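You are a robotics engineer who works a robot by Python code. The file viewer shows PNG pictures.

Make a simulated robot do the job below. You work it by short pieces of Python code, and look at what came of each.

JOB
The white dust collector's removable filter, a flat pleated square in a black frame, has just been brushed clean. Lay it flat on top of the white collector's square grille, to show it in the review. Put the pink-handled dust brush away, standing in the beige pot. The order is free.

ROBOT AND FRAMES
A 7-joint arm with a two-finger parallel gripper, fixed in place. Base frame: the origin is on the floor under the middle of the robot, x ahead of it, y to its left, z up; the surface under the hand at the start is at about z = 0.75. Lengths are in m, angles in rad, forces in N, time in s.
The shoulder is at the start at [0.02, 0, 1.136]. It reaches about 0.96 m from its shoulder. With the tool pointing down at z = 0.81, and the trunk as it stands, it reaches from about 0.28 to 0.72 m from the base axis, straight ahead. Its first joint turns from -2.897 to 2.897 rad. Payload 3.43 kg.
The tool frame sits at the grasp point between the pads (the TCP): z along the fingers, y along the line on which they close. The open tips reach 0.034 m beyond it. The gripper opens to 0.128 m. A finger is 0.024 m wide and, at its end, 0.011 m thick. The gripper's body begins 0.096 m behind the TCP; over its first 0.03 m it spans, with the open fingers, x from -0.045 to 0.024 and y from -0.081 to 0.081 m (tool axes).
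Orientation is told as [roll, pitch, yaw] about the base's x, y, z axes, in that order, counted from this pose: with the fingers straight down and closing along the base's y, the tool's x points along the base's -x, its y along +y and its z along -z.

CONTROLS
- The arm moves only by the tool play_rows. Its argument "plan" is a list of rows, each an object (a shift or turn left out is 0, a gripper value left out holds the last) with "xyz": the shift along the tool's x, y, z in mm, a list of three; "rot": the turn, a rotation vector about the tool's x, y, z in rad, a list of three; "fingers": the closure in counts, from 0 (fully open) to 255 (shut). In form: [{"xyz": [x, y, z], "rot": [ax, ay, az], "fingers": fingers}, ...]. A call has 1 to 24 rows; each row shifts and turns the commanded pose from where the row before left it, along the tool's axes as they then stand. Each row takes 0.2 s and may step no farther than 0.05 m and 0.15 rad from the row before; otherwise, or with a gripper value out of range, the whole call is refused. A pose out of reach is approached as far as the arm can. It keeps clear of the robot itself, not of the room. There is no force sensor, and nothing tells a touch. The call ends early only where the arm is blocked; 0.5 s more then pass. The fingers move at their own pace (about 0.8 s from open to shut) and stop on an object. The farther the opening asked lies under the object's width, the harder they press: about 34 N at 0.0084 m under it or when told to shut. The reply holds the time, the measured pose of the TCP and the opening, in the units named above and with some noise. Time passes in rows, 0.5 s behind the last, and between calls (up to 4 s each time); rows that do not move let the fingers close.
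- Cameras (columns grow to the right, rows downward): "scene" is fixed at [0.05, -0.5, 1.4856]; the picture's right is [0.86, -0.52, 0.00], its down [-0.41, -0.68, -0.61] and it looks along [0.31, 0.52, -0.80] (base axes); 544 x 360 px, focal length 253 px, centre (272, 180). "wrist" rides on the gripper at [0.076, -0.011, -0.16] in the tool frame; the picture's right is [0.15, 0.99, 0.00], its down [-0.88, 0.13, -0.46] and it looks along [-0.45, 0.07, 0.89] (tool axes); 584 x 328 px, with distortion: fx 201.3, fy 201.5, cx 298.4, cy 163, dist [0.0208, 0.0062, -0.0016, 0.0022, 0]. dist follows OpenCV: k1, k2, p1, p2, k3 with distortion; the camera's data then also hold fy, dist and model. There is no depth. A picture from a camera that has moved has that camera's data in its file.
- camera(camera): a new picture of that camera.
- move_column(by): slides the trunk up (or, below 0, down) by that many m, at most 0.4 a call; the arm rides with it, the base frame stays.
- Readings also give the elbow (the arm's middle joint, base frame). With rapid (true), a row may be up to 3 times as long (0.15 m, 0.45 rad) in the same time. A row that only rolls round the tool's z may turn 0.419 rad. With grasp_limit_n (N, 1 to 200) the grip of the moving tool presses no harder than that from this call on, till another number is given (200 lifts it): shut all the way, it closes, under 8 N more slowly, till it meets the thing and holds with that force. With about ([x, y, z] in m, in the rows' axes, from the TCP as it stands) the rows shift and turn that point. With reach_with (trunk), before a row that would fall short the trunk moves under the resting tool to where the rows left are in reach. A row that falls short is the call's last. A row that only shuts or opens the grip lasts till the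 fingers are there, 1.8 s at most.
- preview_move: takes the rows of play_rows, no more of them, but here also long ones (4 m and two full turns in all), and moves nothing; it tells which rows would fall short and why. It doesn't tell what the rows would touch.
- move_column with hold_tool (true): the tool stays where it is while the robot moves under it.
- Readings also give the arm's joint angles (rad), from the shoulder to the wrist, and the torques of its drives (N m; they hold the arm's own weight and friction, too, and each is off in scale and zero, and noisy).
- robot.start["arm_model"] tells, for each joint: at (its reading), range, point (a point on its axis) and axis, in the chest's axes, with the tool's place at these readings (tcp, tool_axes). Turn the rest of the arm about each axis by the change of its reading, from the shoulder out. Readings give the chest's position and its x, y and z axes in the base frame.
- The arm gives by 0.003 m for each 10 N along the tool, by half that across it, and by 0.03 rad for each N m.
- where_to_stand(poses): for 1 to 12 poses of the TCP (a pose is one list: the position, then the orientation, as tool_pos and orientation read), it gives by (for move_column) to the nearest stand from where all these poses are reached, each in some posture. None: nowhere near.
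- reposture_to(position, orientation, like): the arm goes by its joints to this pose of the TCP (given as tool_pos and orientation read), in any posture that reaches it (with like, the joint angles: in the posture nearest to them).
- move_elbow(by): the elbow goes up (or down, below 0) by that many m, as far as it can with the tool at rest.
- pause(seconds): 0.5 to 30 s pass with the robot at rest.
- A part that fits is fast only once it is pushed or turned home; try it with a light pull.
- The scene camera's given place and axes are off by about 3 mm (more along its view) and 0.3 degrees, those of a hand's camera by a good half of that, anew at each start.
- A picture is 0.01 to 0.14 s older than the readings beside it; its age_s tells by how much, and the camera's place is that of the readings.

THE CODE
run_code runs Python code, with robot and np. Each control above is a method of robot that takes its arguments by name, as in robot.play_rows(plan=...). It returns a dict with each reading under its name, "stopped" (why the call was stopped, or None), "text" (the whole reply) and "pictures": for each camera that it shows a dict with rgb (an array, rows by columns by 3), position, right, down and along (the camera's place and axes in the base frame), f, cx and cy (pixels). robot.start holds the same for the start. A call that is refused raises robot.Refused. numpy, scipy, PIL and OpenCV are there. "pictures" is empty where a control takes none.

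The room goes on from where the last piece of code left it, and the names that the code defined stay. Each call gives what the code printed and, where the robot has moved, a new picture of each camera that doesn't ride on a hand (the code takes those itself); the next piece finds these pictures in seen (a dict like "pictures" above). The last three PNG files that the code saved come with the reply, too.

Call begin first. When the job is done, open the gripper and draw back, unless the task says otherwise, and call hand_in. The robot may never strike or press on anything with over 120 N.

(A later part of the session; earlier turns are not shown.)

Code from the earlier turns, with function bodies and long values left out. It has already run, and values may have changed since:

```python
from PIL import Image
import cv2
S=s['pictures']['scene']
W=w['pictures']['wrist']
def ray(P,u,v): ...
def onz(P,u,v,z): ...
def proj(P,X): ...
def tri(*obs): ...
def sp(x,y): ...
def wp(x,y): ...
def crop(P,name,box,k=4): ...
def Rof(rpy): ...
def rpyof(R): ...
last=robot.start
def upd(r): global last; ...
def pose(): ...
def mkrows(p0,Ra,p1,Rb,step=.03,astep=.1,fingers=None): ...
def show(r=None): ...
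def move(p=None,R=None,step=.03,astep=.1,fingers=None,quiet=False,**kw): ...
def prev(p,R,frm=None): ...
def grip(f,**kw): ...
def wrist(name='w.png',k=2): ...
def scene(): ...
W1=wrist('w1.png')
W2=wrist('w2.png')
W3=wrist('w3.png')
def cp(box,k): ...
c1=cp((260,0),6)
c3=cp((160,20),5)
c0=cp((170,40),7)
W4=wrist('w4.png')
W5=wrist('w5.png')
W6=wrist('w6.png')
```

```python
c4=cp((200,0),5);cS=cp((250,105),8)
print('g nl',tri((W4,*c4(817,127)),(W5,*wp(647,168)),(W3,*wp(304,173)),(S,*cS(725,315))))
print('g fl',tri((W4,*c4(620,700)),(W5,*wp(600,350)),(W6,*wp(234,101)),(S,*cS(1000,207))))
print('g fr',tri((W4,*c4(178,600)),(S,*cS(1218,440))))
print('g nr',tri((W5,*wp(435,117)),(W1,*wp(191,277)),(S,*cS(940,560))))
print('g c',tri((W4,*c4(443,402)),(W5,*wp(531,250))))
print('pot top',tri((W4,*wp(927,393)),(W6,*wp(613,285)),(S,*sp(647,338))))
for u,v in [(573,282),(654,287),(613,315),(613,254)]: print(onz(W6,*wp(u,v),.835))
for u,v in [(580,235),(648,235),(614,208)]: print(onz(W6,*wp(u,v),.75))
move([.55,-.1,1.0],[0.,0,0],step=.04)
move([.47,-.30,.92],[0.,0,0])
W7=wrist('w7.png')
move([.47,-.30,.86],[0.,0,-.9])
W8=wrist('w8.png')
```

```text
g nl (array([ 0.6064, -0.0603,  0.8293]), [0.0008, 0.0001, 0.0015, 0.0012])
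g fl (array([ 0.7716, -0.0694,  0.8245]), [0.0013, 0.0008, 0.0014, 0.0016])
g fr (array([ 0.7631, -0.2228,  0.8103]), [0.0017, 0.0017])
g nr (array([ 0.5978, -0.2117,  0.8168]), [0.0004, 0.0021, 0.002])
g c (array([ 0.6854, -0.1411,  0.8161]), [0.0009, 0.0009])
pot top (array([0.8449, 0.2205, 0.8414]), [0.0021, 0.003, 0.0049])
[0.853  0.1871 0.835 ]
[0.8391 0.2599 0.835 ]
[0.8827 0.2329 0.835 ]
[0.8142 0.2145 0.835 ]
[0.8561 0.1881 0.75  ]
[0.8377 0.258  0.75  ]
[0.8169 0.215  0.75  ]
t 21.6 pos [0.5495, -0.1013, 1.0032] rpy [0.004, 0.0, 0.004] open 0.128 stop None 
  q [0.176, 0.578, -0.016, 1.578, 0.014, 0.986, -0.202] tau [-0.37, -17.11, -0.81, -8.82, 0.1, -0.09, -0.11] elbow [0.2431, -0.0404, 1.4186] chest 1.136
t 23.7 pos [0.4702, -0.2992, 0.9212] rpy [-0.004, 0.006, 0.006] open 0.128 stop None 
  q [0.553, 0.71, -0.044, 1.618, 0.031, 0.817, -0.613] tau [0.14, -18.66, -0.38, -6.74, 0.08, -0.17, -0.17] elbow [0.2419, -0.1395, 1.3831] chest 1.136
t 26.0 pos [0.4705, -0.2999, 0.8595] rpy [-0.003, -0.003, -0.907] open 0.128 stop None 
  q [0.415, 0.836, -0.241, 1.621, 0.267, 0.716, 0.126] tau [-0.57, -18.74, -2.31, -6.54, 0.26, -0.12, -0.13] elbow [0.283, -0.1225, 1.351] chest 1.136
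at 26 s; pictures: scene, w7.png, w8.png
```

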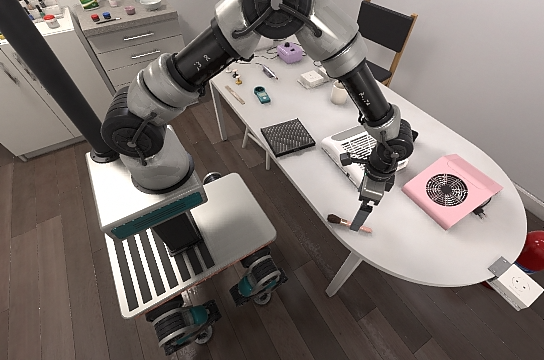

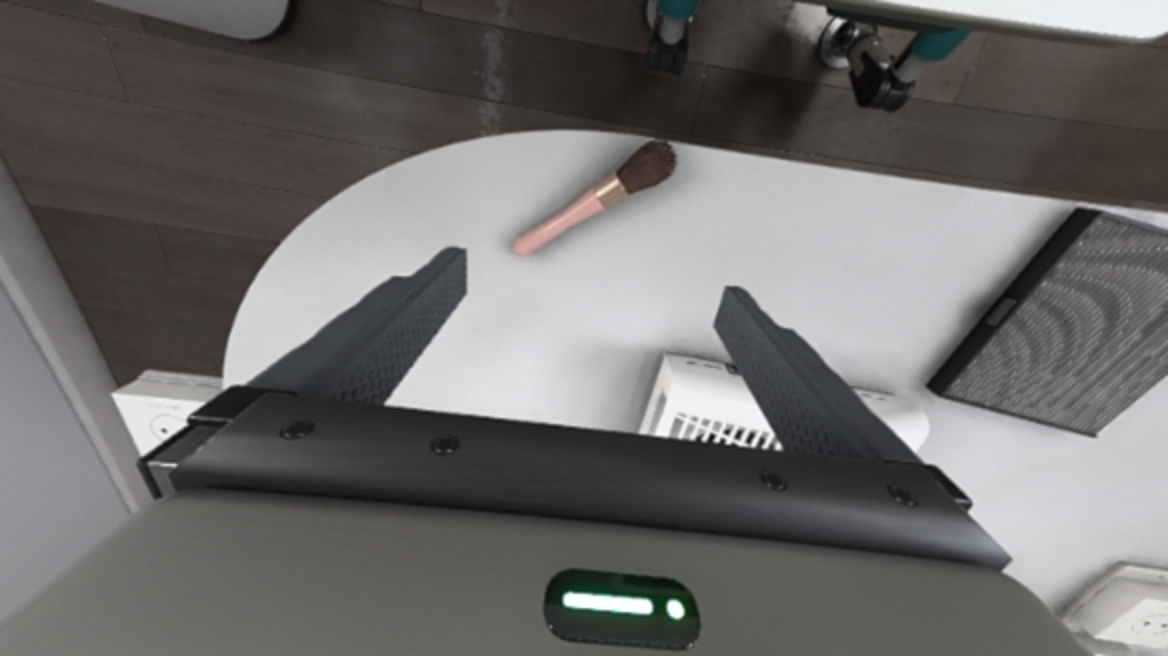

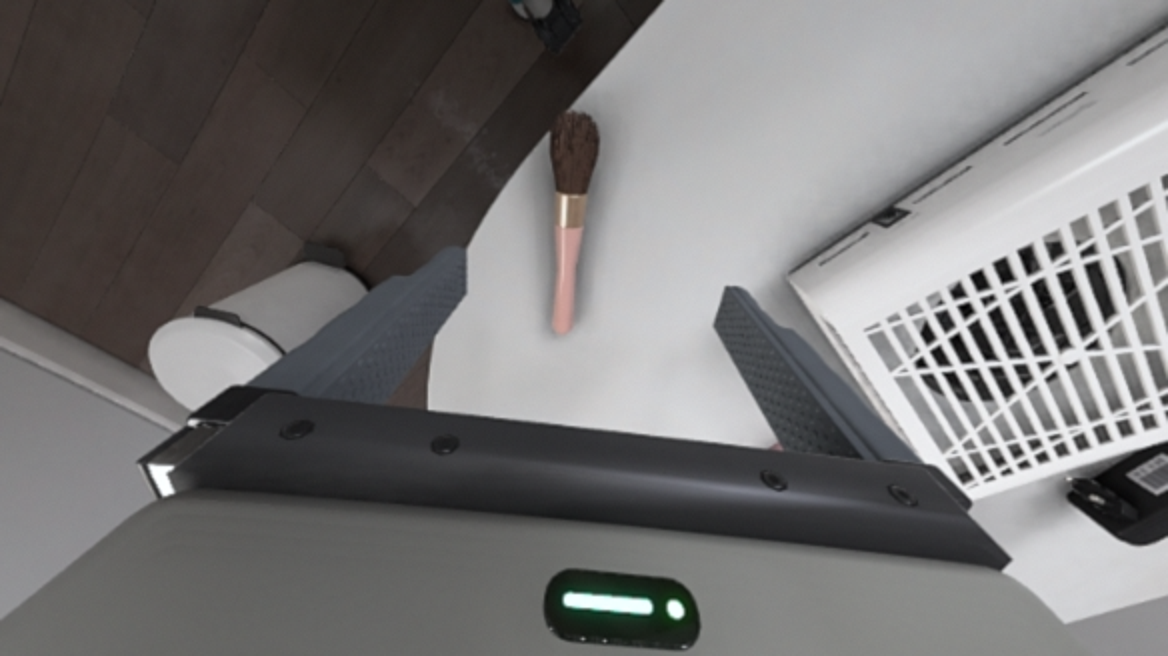

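```python
G=np.array([[0.6064,-0.0603,0.8293],[0.7716,-0.0694,0.8245],[0.7631,-0.2228,0.8103],[0.5978,-0.2117,0.8168]])
def ortho(P,c,ex,ey,hw,hh,res=.0005):
    xs=np.arange(-hw,hw,res);ys=np.arange(-hh,hh,res)
    X,Y=np.meshgrid(xs,ys)
    pts=c+X.reshape(-1,1)*ex+Y.reshape(-1,1)*ey
    uv=proj(P,pts).astype(np.float32).reshape(len(ys),len(xs),2)
    return cv2.remap(P['rgb'],uv[...,0],uv[...,1],cv2.INTER_CUBIC)
gy=-.058;sl=.085
ex=np.array([np.cos(gy),np.sin(gy),0]);ey=np.array([-np.sin(gy)*np.cos(sl),np.cos(gy)*np.cos(sl),np.sin(sl)])
gc=np.array([.685,-.141,.820])
ims=[]
for P in (W4,W5,S,W3,W6,W8):
    im=ortho(P,gc+ey*.025,-ey,-ex,.14,.12,.0006).copy()
    for d in (-.0765,0,.0765): 
        u=int((.14+.025+d)/.0006); im[::4,u]=(255,0,0)
    for d in (-.0825,0,.0825):
        v=int((.12+d)/.0006); im[v,::4]=(255,0,0)
    ims.append(im)
Image.fromarray(np.vstack([np.hstack(ims[:3]),np.hstack(ims[3:])])).save('o.png')
print('brush end',tri((W7,*wp(516,251)),(W8,*wp(561,334)),(S,*sp(768,925))))
print('ferrule/handle',tri((W7,*wp(599,199)),(W8,*wp(569,226))))
print('ferrule/bristle',tri((W7,*wp(621,184)),(W8,*wp(571,194))))
print('tip',tri((W7,*wp(672,148)),(W8,*wp(575,110))))
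p,R=pose()
for u,v,y in [(466,250,-.064),(466,292,-.064),(727,287,.064),(714,326,.064),(385,404,-.064),(782,448,.064)]:
    o,d=ray(W8,*wp(u,v));o=R.T@(o-p);d=R.T@d;print(o+d*(y-o[1])/d[1])
```

```text
brush end (array([ 0.4961, -0.3612,  0.7647]), [0.0003, 0.0004, 0.0001])
ferrule/handle (array([ 0.4461, -0.3017,  0.7659]), [0.0001, 0.0001])
ferrule/bristle (array([ 0.4334, -0.2873,  0.765 ]), [0.0002, 0.0002])
tip (array([ 0.404 , -0.2545,  0.7583]), [0.0003, 0.0003])
[ 0.0125 -0.064   0.0241]
[-0.0086 -0.064   0.0237]
[0.0106 0.064  0.0289]
[-0.012   0.064   0.0298]
[-0.0105 -0.064  -0.0614]
[-0.0128  0.064  -0.0582]
at 26 s; pictures: o.png
```

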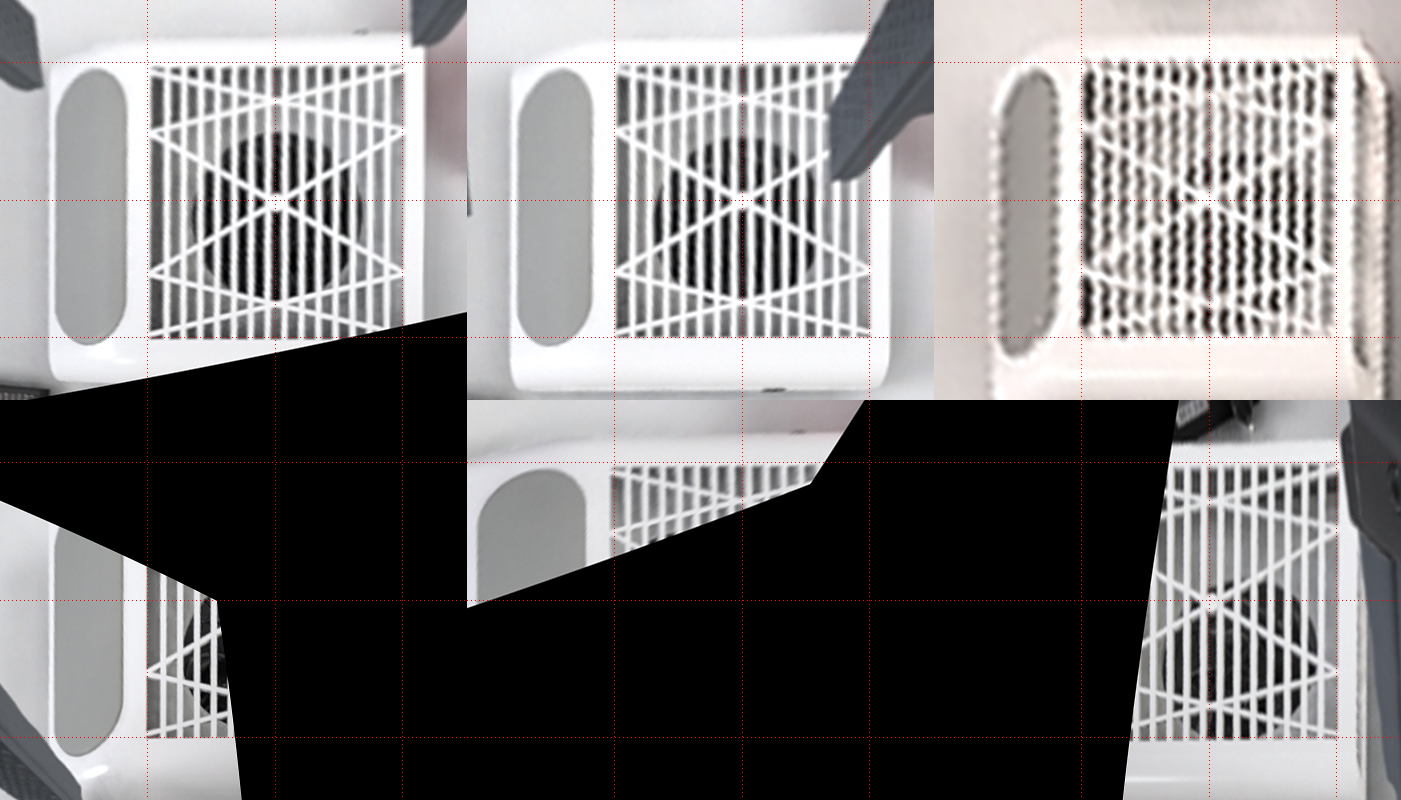

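```python
move([.47,-.28,.93],[0,0,-.6])
move([.48,-.05,.93],[0,0,.6])
fy=-.1346
fe=np.array([np.cos(fy),np.sin(fy),0]);fn=np.array([-np.sin(fy),np.cos(fy),0])
fmid=np.array([.4902,.0488,0])
yawT=np.pi/2+fy
pT=fmid-fn*.015
move([*pT[:2],.90],[0,0,yawT],fingers=160)
move([*pT[:2],.825],[0,0,yawT],step=.02)
move([*pT[:2],.815],[0,0,yawT],step=.02)
W9=wrist('w9.png');crop(W9,'c9.png',(220,80,380,210),8)
```

```text
t 27.3 pos [0.4691, -0.28, 0.931] rpy [0.003, 0.0, -0.599] open 0.128 stop None 
  q [0.421, 0.675, -0.19, 1.662, 0.166, 0.82, -0.086] tau [0.04, -17.68, -0.93, -7.7, 0.17, -0.01, -0.21] elbow [0.2493, -0.1102, 1.3948] chest 1.136
t 30.3 pos [0.4813, -0.0511, 0.9304] rpy [-0.001, -0.003, 0.599] open 0.128 stop None 
  q [0.206, 0.532, 0.117, 1.923, -0.094, 0.689, -0.632] tau [0.11, -15.87, 0.63, -5.7, 0.3, -0.21, -0.21] elbow [0.2326, -0.0382, 1.4292] chest 1.136
t 32.5 pos [0.488, 0.0357, 0.8995] rpy [0.002, 0.004, 1.44] open 0.0478 stop None 
  q [0.169, 0.625, 0.309, 1.906, -0.302, 0.658, -1.114] tau [0.0, -15.55, 1.61, -6.64, 0.08, -0.12, -0.21] elbow [0.2564, -0.0289, 1.4085] chest 1.136
t 33.6 pos [0.4871, 0.0329, 0.8255] rpy [0.002, -0.006, 1.431] open 0.0478 stop None 
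  q [0.129, 0.785, 0.248, 1.895, -0.356, 0.504, -1.066] tau [0.13, -16.83, 0.47, -5.13, 0.09, -0.2, -0.17] elbow [0.2991, -0.0248, 1.3662] chest 1.136
t 34.3 pos [0.4875, 0.0344, 0.8148] rpy [0.005, 0.004, 1.438] open 0.0478 stop None 
  q [0.115, 0.81, 0.234, 1.885, -0.368, 0.494, -1.061] tau [-0.13, -17.71, 0.66, -5.21, 0.24, -0.26, -0.16] elbow [0.3015, -0.0258, 1.3606] chest 1.136
at 34 s; pictures: scene, w9.png, c9.png
```

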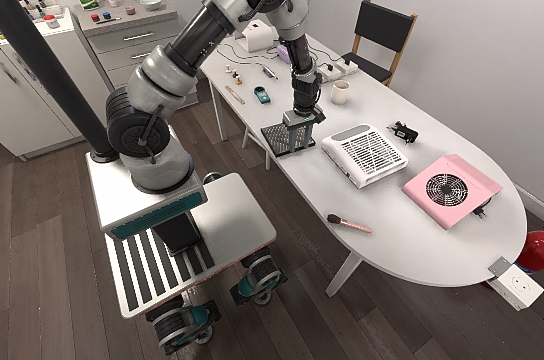

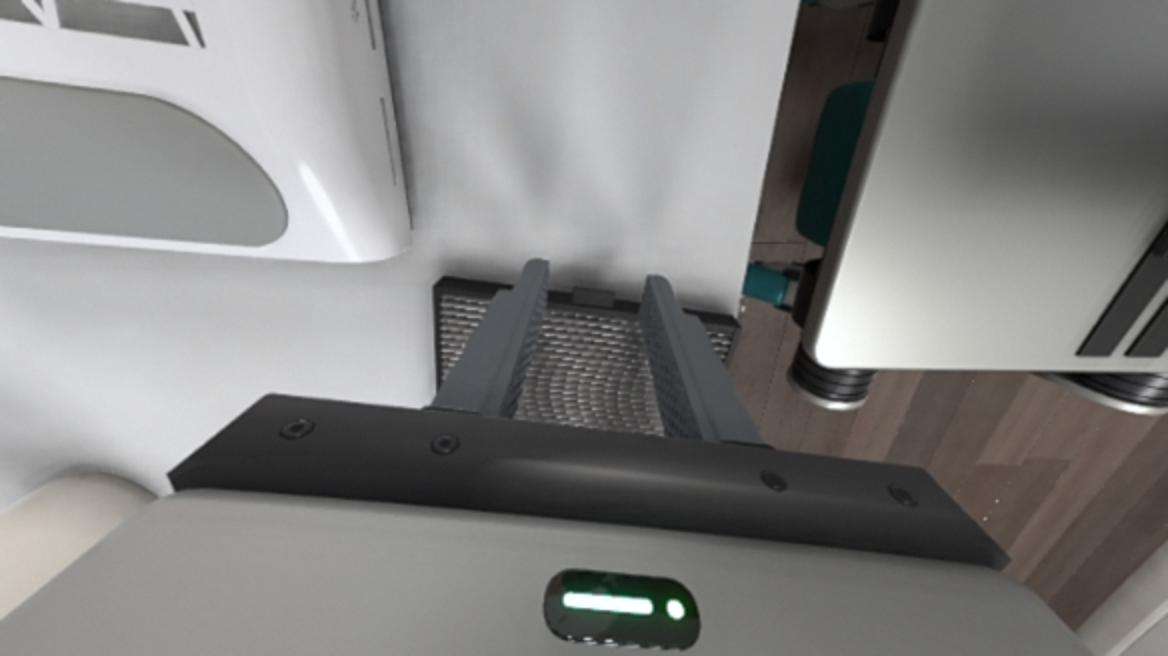

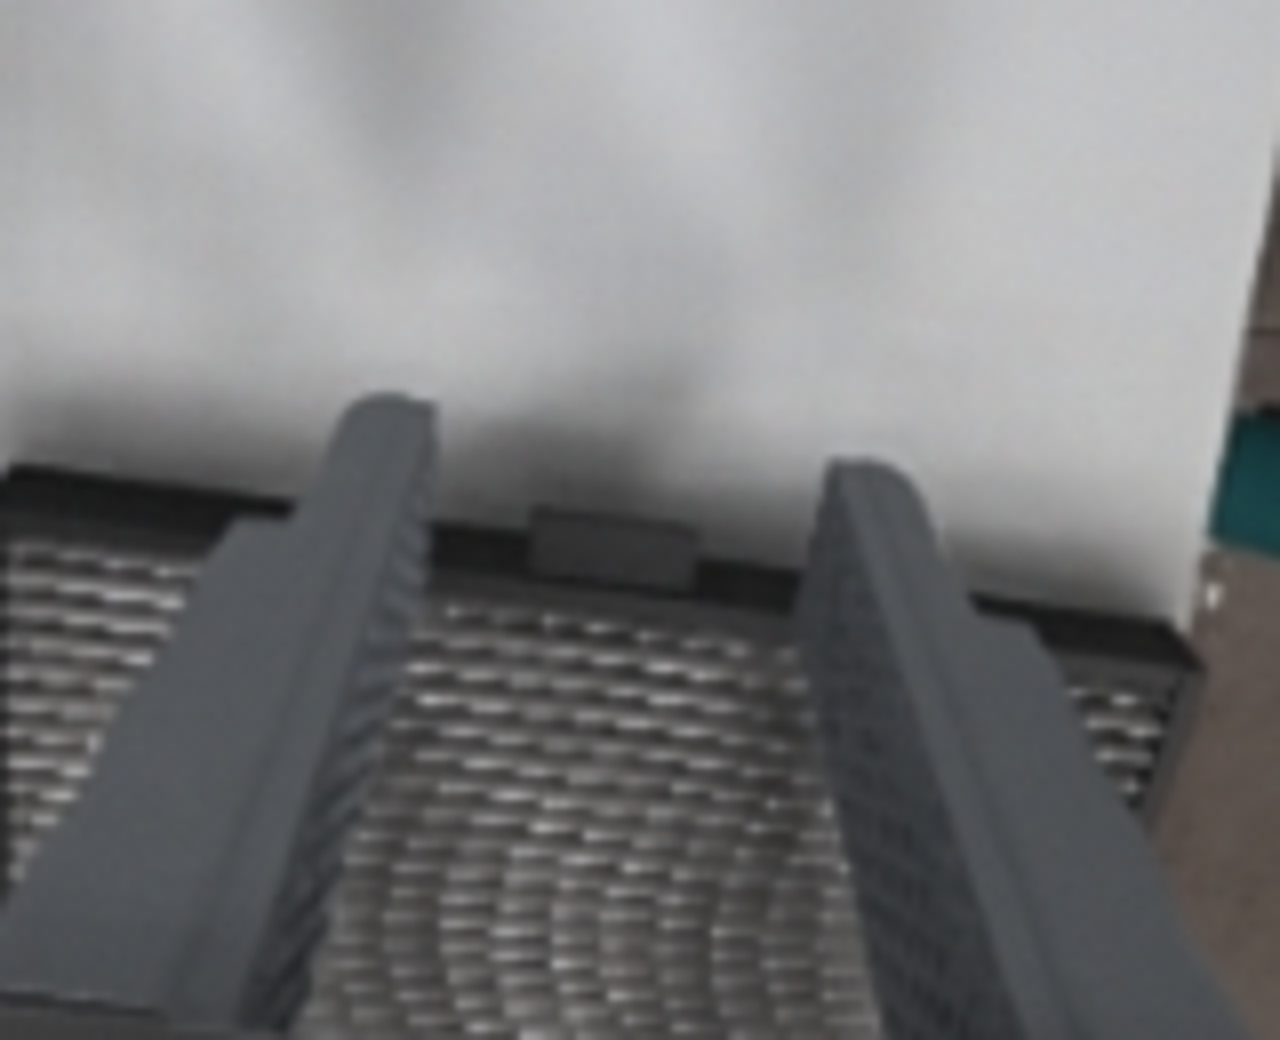

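```python
def dmove(d,step=.01,quiet=False,**kw):
    p,R=pose(); return move(p+np.array(d,float),R,step=step,quiet=quiet,**kw)
def brief():
    print(last['tool_pos'],last['orientation'],last['opening'],last['joint torques'][1],last['joint torques'][3],last['joint torques'][5],last['stopped'])
c9=cp((220,80),8)
print('tab',onz(W9,*c9(535,506),.769),onz(W9,*c9(700,526),.769),'root',onz(W9,*c9(528,572),.769),onz(W9,*c9(693,594),.769))
move([*(fmid-fn*.023)[:2],.815],[0,0,yawT],step=.01)
dmove([0,0,-.02])
for i in range(8):
    dmove([0,0,-.002],quiet=True);brief()
    if last['joint torques'][1]>-13.5: break
W10=wrist('w9.png');crop(W10,'c9.png',(220,80,380,210),8)
```

```text
tab [0.5013 0.0363 0.769 ] [0.4788 0.0389 0.769 ] root [0.5024 0.046  0.769 ] [0.4794 0.0491 0.769 ]
t 34.8 pos [0.4872, 0.0256, 0.8147] rpy [-0.007, -0.002, 1.438] open 0.0478 stop None 
  q [0.134, 0.805, 0.232, 1.899, -0.374, 0.473, -1.075] tau [0.41, -18.66, 1.15, -4.81, 0.26, -0.18, -0.21] elbow [0.3032, -0.0304, 1.3636] chest 1.136
t 35.8 pos [0.4882, 0.0255, 0.7958] rpy [-0.007, -0.002, 1.438] open 0.0478 stop None 
  q [0.12, 0.85, 0.215, 1.887, -0.386, 0.438, -1.065] tau [-0.85, -17.81, 0.62, -5.14, 0.12, -0.26, -0.15] elbow [0.3131, -0.0295, 1.3466] chest 1.136
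[0.4884, 0.0251, 0.7935] [-0.007, -0.002, 1.438] 0.0478 -17.45 -5.48 -0.18 None
[0.488, 0.0259, 0.7911] [-0.007, -0.002, 1.438] 0.0478 -17.42 -4.92 -0.17 None
[0.4885, 0.0265, 0.7882] [-0.007, -0.002, 1.438] 0.0478 -17.75 -5.05 -0.22 None
[0.4883, 0.0255, 0.7861] [-0.007, -0.002, 1.438] 0.0478 -17.4 -4.75 -0.16 None
[0.4873, 0.0248, 0.7844] [-0.007, -0.002, 1.438] 0.0478 -18.06 -5.35 -0.15 None
[0.4876, 0.0255, 0.7836] [-0.007, 0.0, 1.438] 0.0478 -16.62 -4.87 -0.19 None
[0.4878, 0.0255, 0.7835] [-0.005, 0.001, 1.438] 0.0476 -14.57 -4.56 -0.67 None
[0.4879, 0.0255, 0.7834] [0.0, -0.001, 1.437] 0.0479 -13.13 -4.53 -1.06 None
at 39 s; pictures: scene, w9.png, c9.png
```

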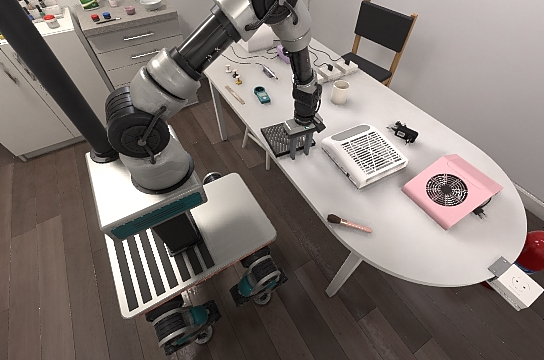

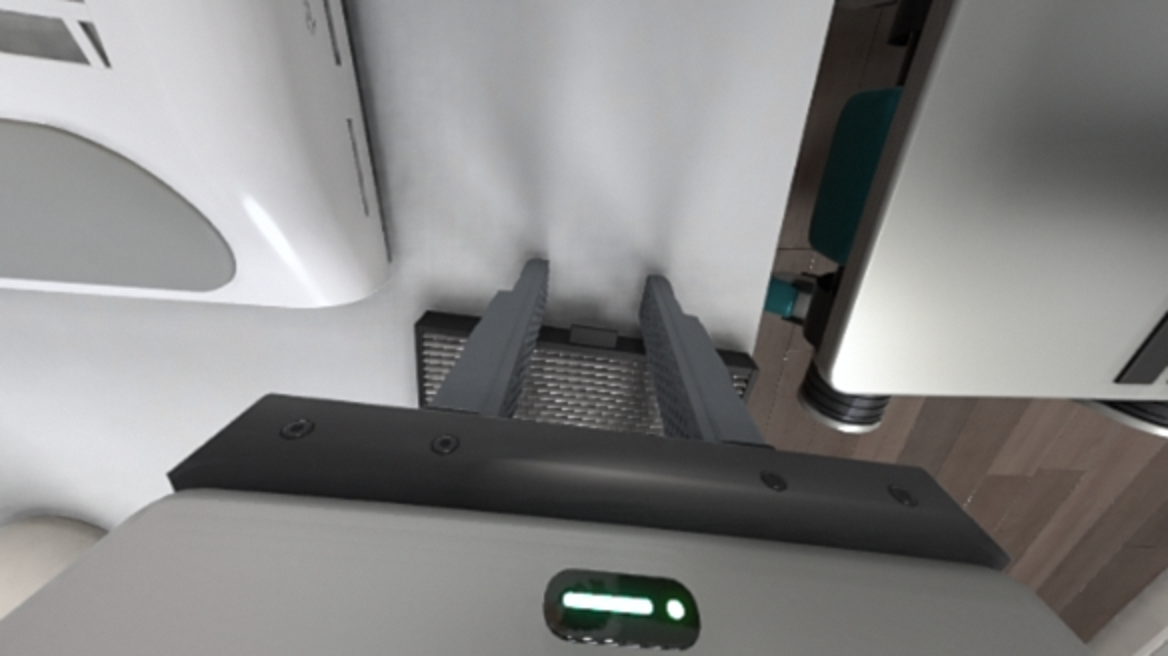

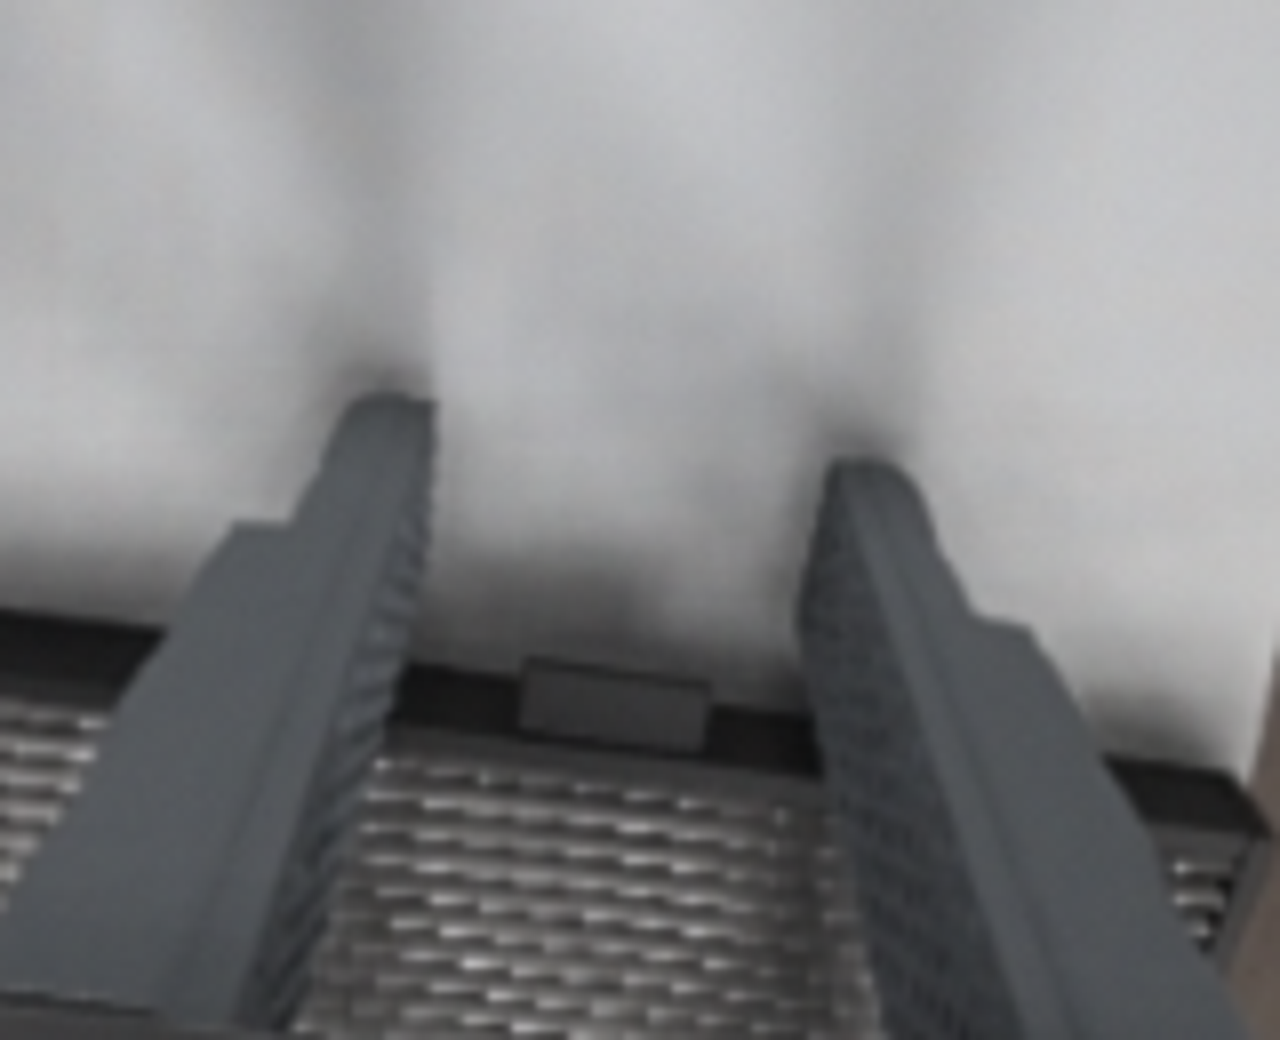

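```python
dmove([0,0,.009])
p,R=pose()
tabc=np.array([.4905,.0478,0])
tgt=tabc-fn*.012
move([*tgt[:2],.7878],[0,0,yawT],step=.003)
Wa=wrist(None);crop(Wa,'ca.png',(220,80,380,210),7)
grip(195)
grip(255)
Wb=wrist('w9.png');crop(Wb,'cb.png',(220,80,380,210),7)
```

```text
t 40.0 pos [0.49, 0.025, 0.7876] rpy [-0.008, -0.001, 1.438] open 0.0477 stop None 
  q [0.117, 0.867, 0.209, 1.878, -0.391, 0.429, -1.061] tau [0.01, -18.34, 0.91, -4.94, 0.22, -0.21, -0.26] elbow [0.3161, -0.0276, 1.34] chest 1.136
t 41.1 pos [0.4862, 0.0357, 0.7889] rpy [0.001, -0.002, 1.43] open 0.0477 stop None 
  q [0.098, 0.867, 0.213, 1.876, -0.38, 0.436, -1.04] tau [-0.5, -18.74, 1.0, -4.25, 0.18, -0.15, -0.19] elbow [0.3143, -0.022, 1.3392] chest 1.1362
t 41.6 pos [0.4862, 0.0357, 0.789] rpy [0.001, -0.002, 1.43] open 0.0295 stop None 
  q [0.098, 0.867, 0.213, 1.876, -0.38, 0.436, -1.04] tau [-0.28, -18.38, 1.85, -4.87, 0.27, -0.18, -0.21] elbow [0.317, -0.0192, 1.3426] chest 1.1362
t 42.2 pos [0.4861, 0.0357, 0.7887] rpy [0.001, -0.002, 1.43] open 0.0231 stop None 
  q [0.098, 0.869, 0.213, 1.876, -0.38, 0.436, -1.04] tau [-0.59, -17.57, 0.26, -4.14, 0.16, -0.08, -0.16] elbow [0.317, -0.0192, 1.3426] chest 1.1362
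at 42 s; pictures: scene, ca.png, w9.png, cb.png
```

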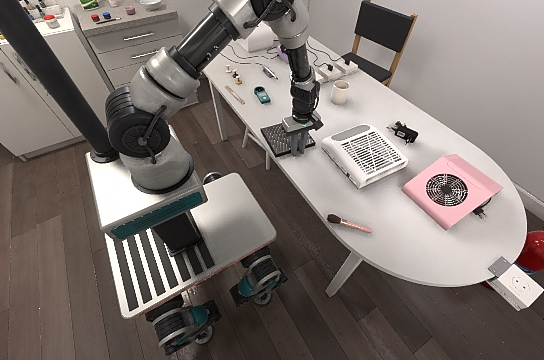

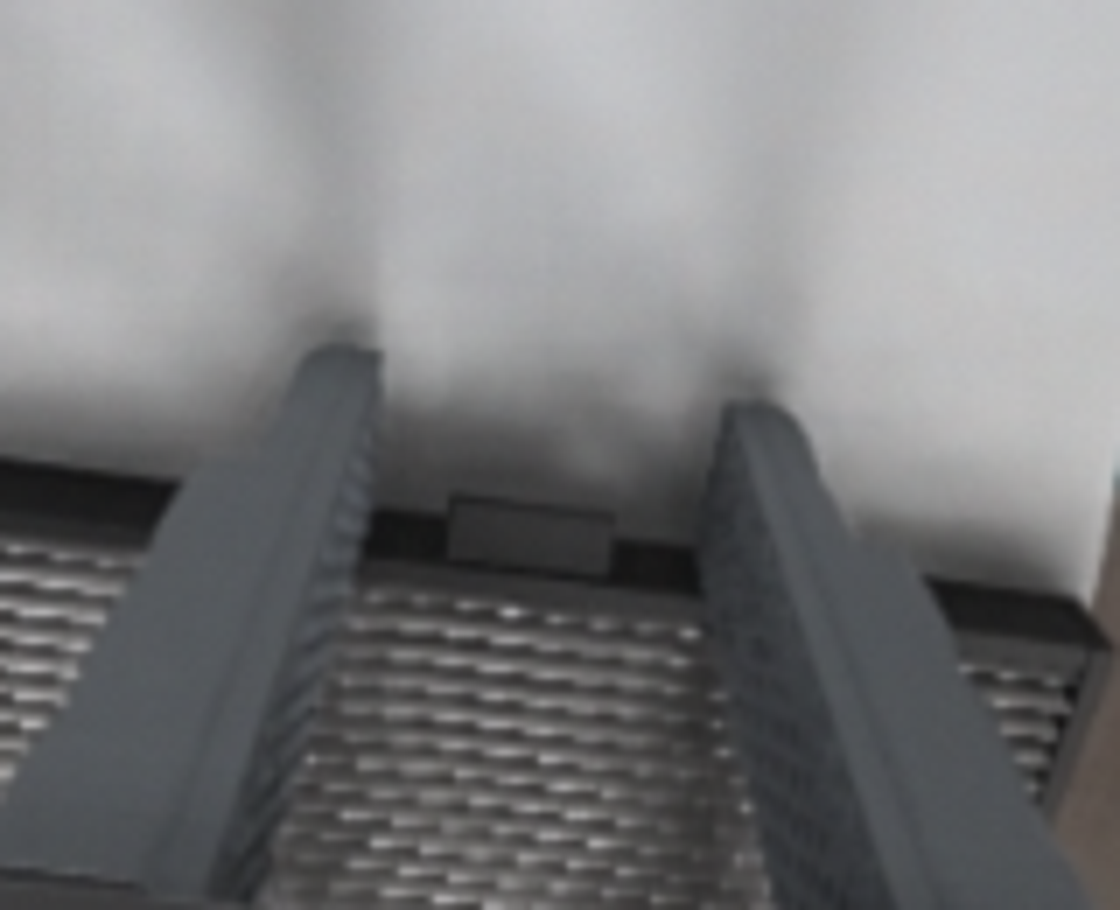

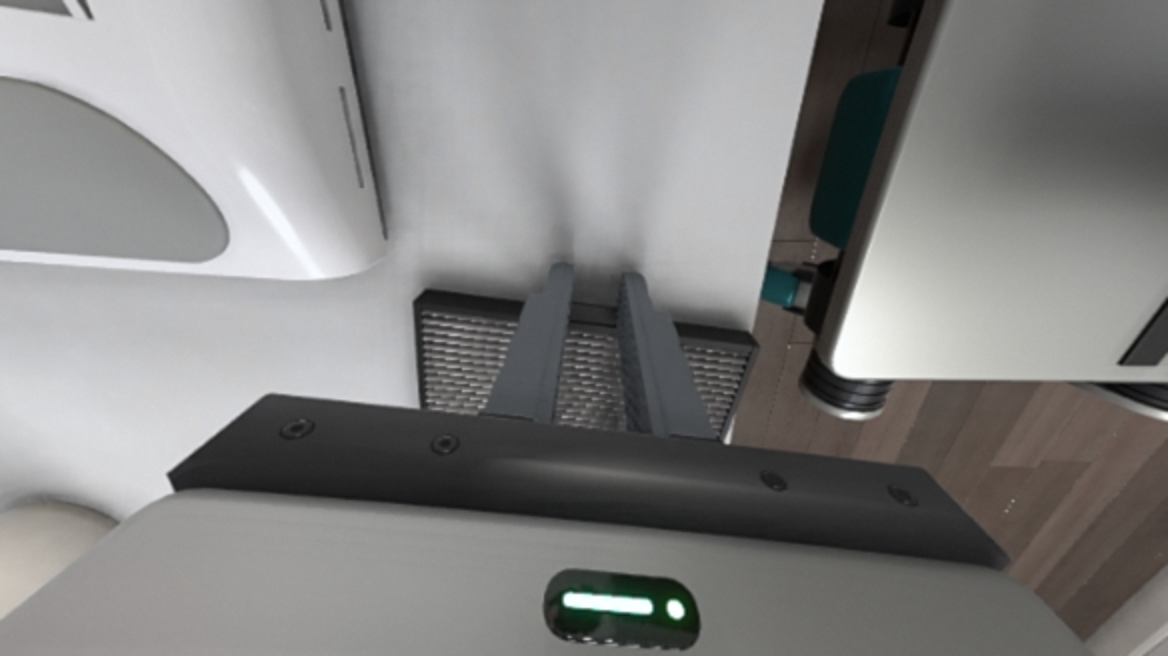

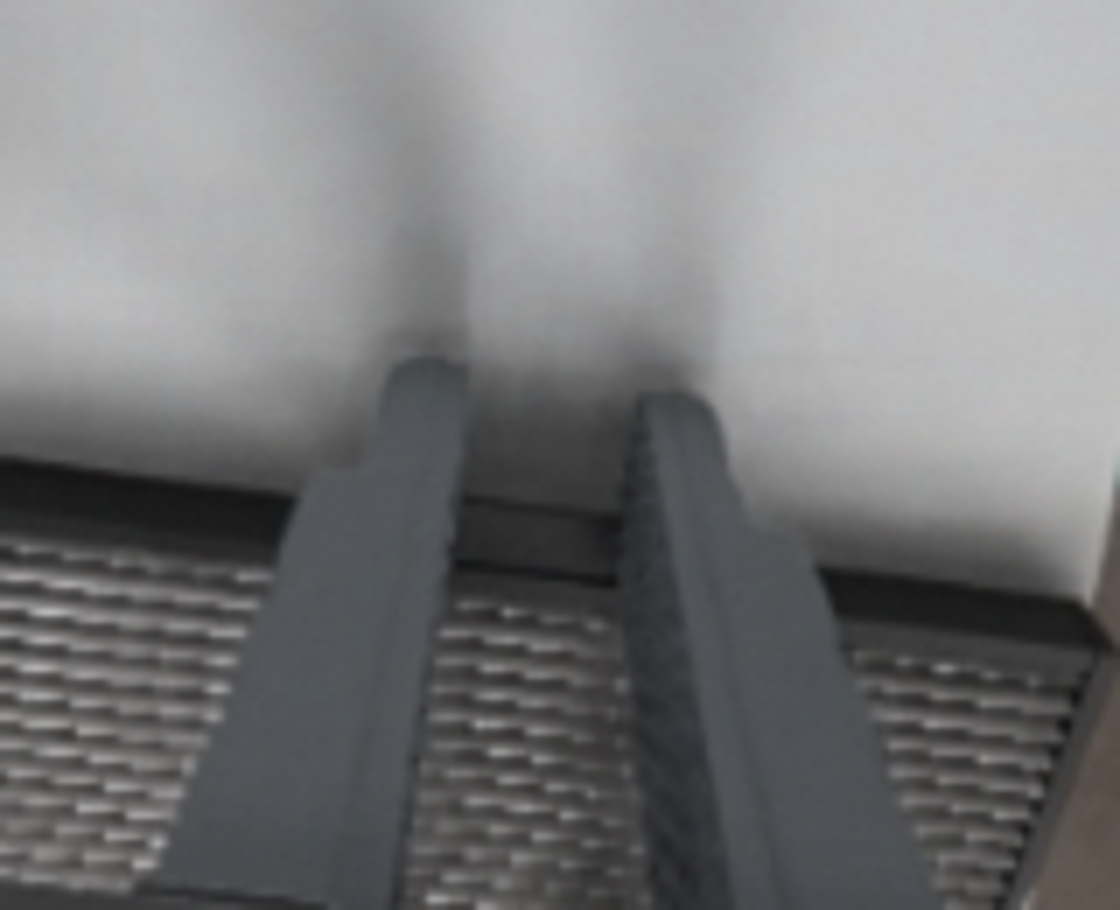

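```python
pg,Rg=pose()
dmove([0,0,.03],step=.004)
upd(robot.pause(seconds=1.5));show()
Wc=wrist('w9.png');crop(Wc,'cb.png',(190,80,400,230),6)
Sc=scene();crop(Sc,'b.png',(240,95,360,175),10)
```

```text
t 44.2 pos [0.4859, 0.0368, 0.8174] rpy [0.001, 0.0, 1.43] open 0.023 stop None 
  q [0.117, 0.799, 0.239, 1.895, -0.365, 0.489, -1.052] tau [0.46, -17.94, 1.22, -5.45, 0.32, -0.13, -0.26] elbow [0.3015, -0.0246, 1.3666] chest 1.1362
t 45.7 pos [0.4859, 0.0367, 0.8172] rpy [0.001, 0.0, 1.43] open 0.023 stop None 
  q [0.117, 0.799, 0.239, 1.895, -0.365, 0.489, -1.052] tau [-0.15, -18.02, 1.18, -5.6, 0.29, -0.14, -0.22] elbow [0.3026, -0.023, 1.3616] chest 1.1362
at 46 s; pictures: scene, w9.png, cb.png, b.png
```

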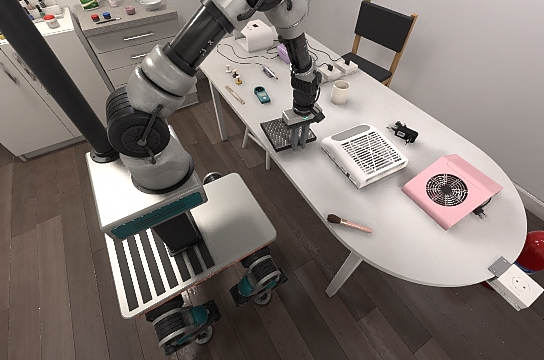

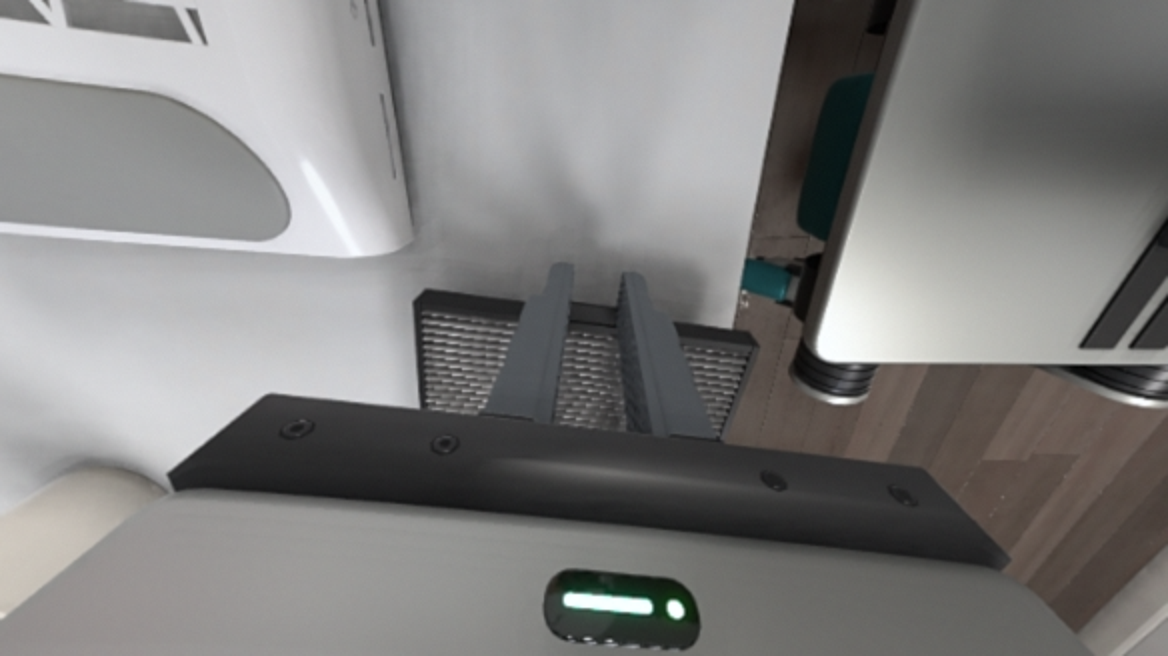

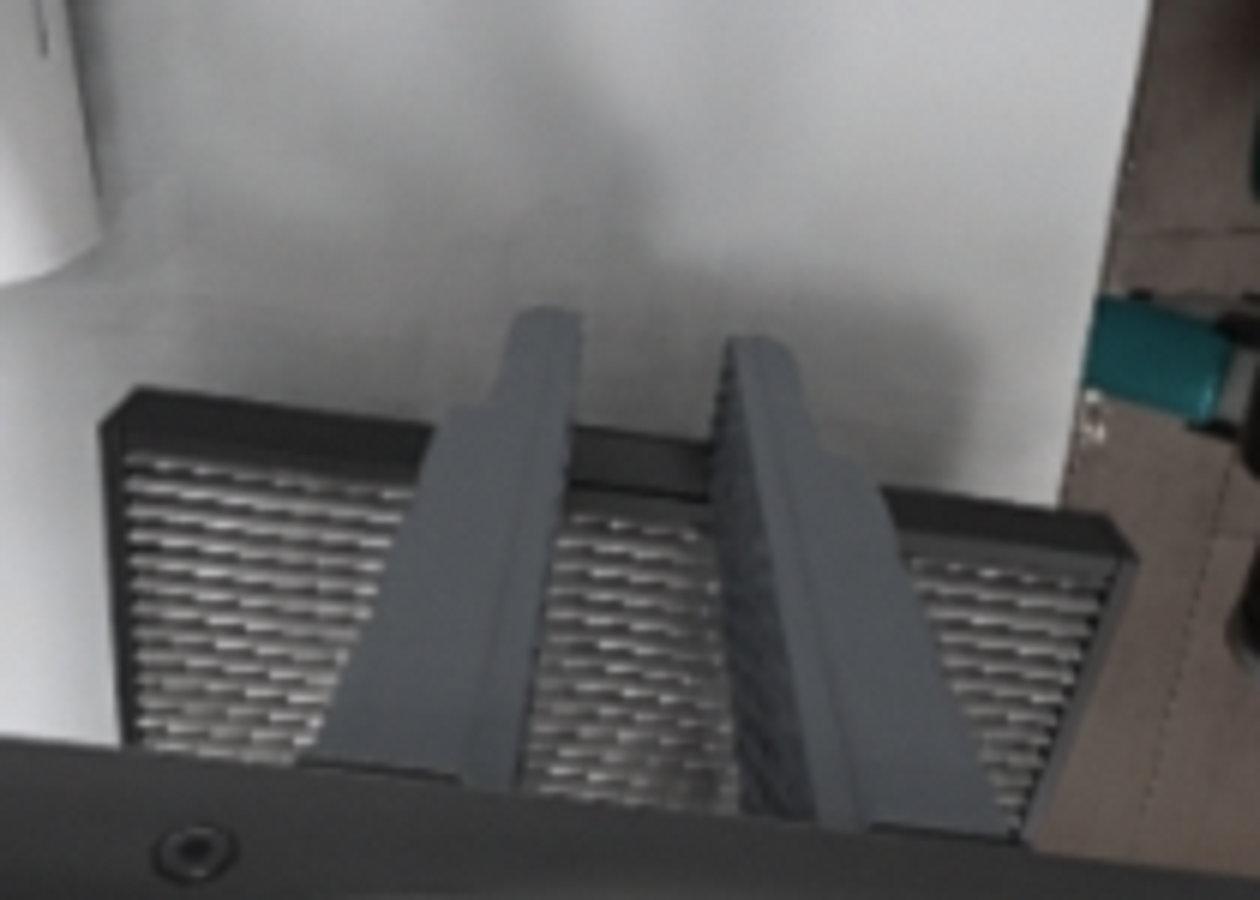

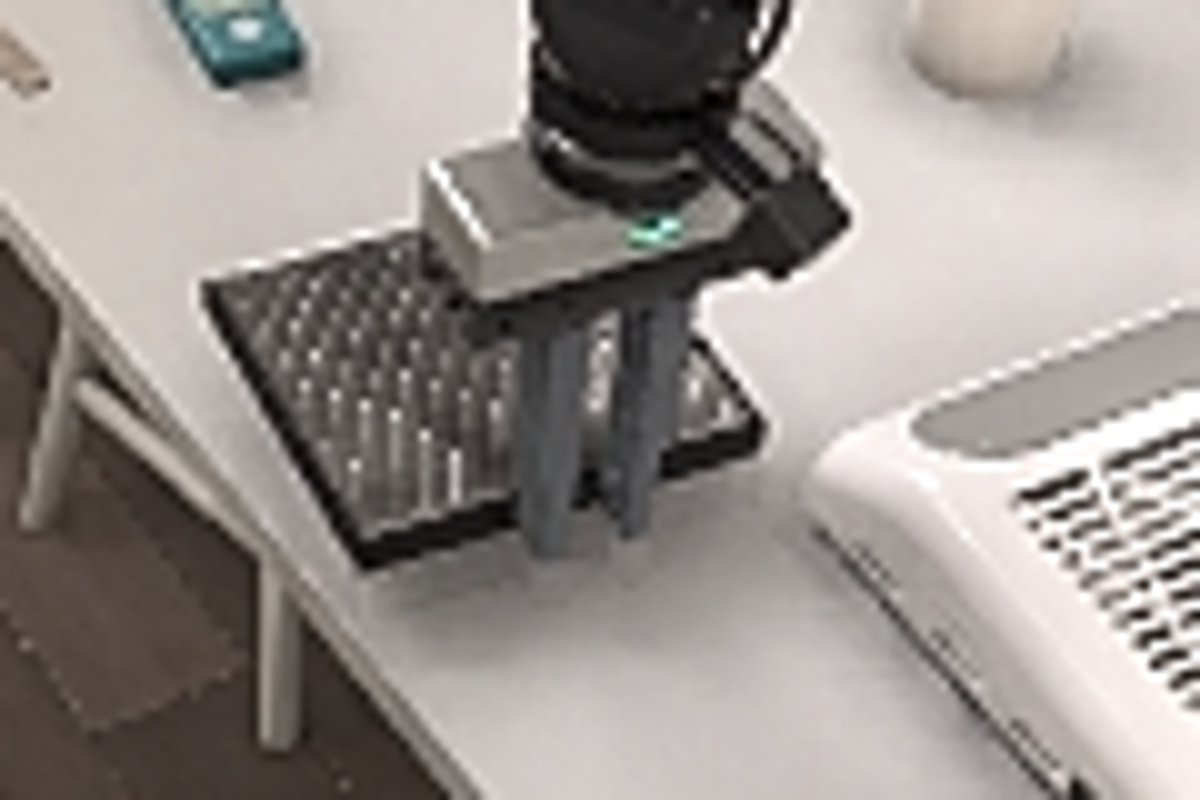

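```python
gn=np.cross(ex,ey)
Rp=np.stack([-ex,ey,-gn],1);print(rpyof(Rp))
gc=np.array([.6845,-.141,.820])
pP=gc-.095*ex+.0387*gn;print(pP)
dmove([.01,0,.10],step=.012)
move([.55,-.08,.92],[0,0,.3],step=.015,astep=.06)
move(pP+gn*.035,Rp,step=.012,astep=.05)
Wd=wrist('w9.png')
Sd=scene();crop(Sd,'b.png',(300,95,430,200),9)
```

```text
[ 0.085  0.    -0.058]
[ 0.5895 -0.1388  0.8586]
t 47.9 pos [0.4958, 0.0362, 0.9169] rpy [0.003, 0.0, 1.43] open 0.023 stop None 
  q [0.166, 0.602, 0.304, 1.873, -0.262, 0.705, -1.141] tau [-0.36, -17.52, 0.98, -7.07, 0.34, -0.09, -0.13] elbow [0.2518, -0.029, 1.4084] chest 1.1358
t 52.2 pos [0.5528, -0.0797, 0.9217] rpy [-0.001, 0.0, 0.303] open 0.023 stop None 
  q [0.164, 0.702, 0.023, 1.632, -0.023, 0.808, -0.435] tau [0.39, -18.37, 0.04, -7.97, 0.29, -0.09, -0.17] elbow [0.2771, -0.0436, 1.3899] chest 1.1358
t 54.3 pos [0.5886, -0.1413, 0.8941] rpy [0.089, -0.004, -0.057] open 0.023 stop None 
  q [0.278, 0.867, -0.007, 1.401, 0.119, 0.892, -0.3] tau [0.4, -20.99, -0.37, -8.2, 0.34, -0.19, -0.25] elbow [0.3074, -0.0819, 1.3445] chest 1.1358
at 54 s; pictures: scene, w9.png, b.png
```

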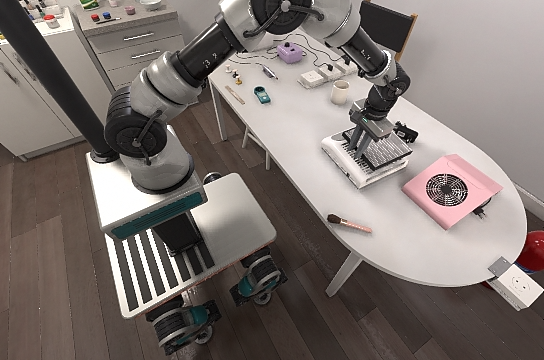

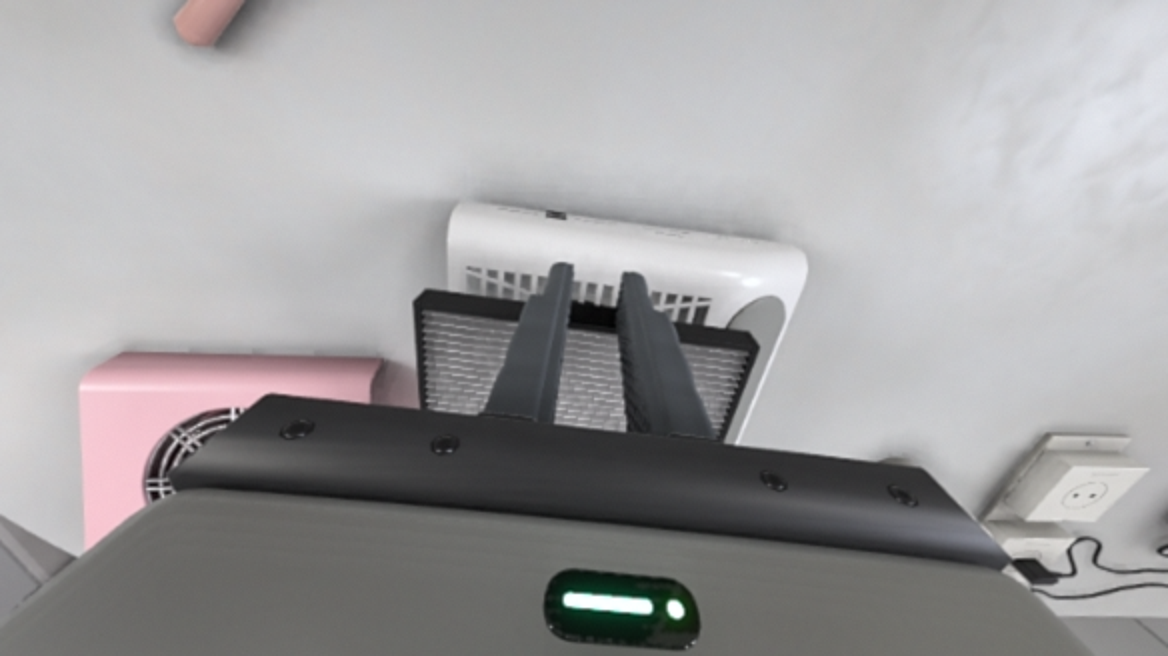

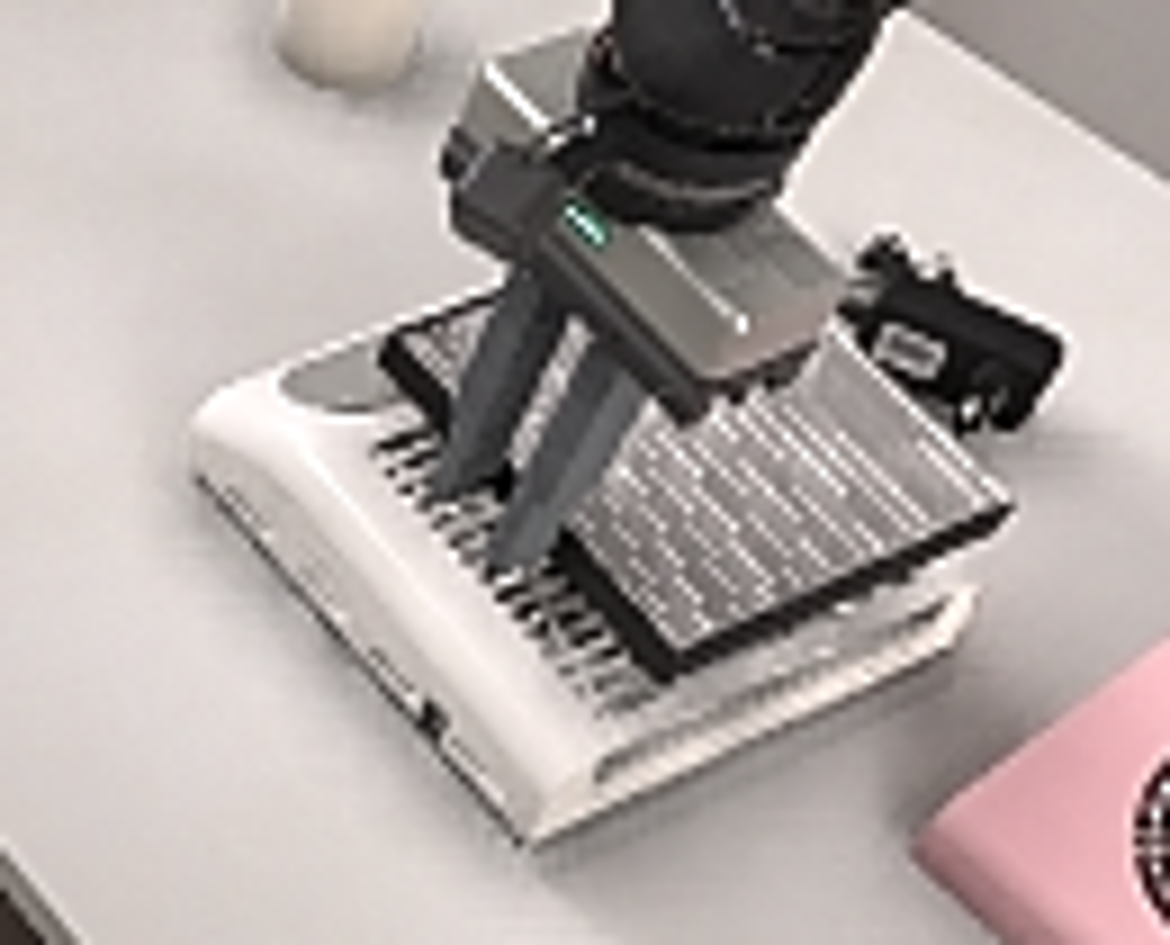

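```python
move(pP+gn*.010,Rp,step=.006)
We=wrist(None);crop(We,'ca.png',(190,80,420,230),5)
for i in range(5):
    dmove(-gn*.002,quiet=True);brief()
    print('  gap',(pose()[0]-pP)@gn)
Wf=wrist(None);crop(Wf,'cb.png',(190,80,420,230),5)
Sd=scene();crop(Sd,'b.png',(300,95,430,200),9)
```

```text
t 55.6 pos [0.5903, -0.1401, 0.8676] rpy [0.08, 0.003, -0.056] open 0.023 stop None 
  q [0.267, 0.916, -0.01, 1.389, 0.115, 0.859, -0.293] tau [-0.1, -21.32, -0.08, -7.32, 0.19, -0.11, -0.14] elbow [0.3177, -0.0818, 1.3244] chest 1.1358
[0.5904, -0.14, 0.8653] [0.08, 0.003, -0.056] 0.023 -21.14 -7.22 -0.21 None
  gap 0.006814792159455013
[0.5885, -0.1407, 0.8646] [0.08, 0.003, -0.056] 0.023 -21.22 -7.13 -0.16 None
  gap 0.006185998314836099
[0.5902, -0.14, 0.8618] [0.08, 0.002, -0.056] 0.023 -20.85 -7.07 -0.27 None
  gap 0.003328412559758532
[0.5894, -0.1386, 0.8595] [0.08, 0.003, -0.056] 0.023 -21.77 -7.57 -0.21 None
  gap 0.0009219964577521734
[0.5883, -0.1388, 0.8572] [0.08, 0.0, -0.053] 0.023 -21.48 -7.2 0.03 None
  gap -0.001347335372779724
at 58 s; pictures: scene, ca.png, cb.png, b.png
```

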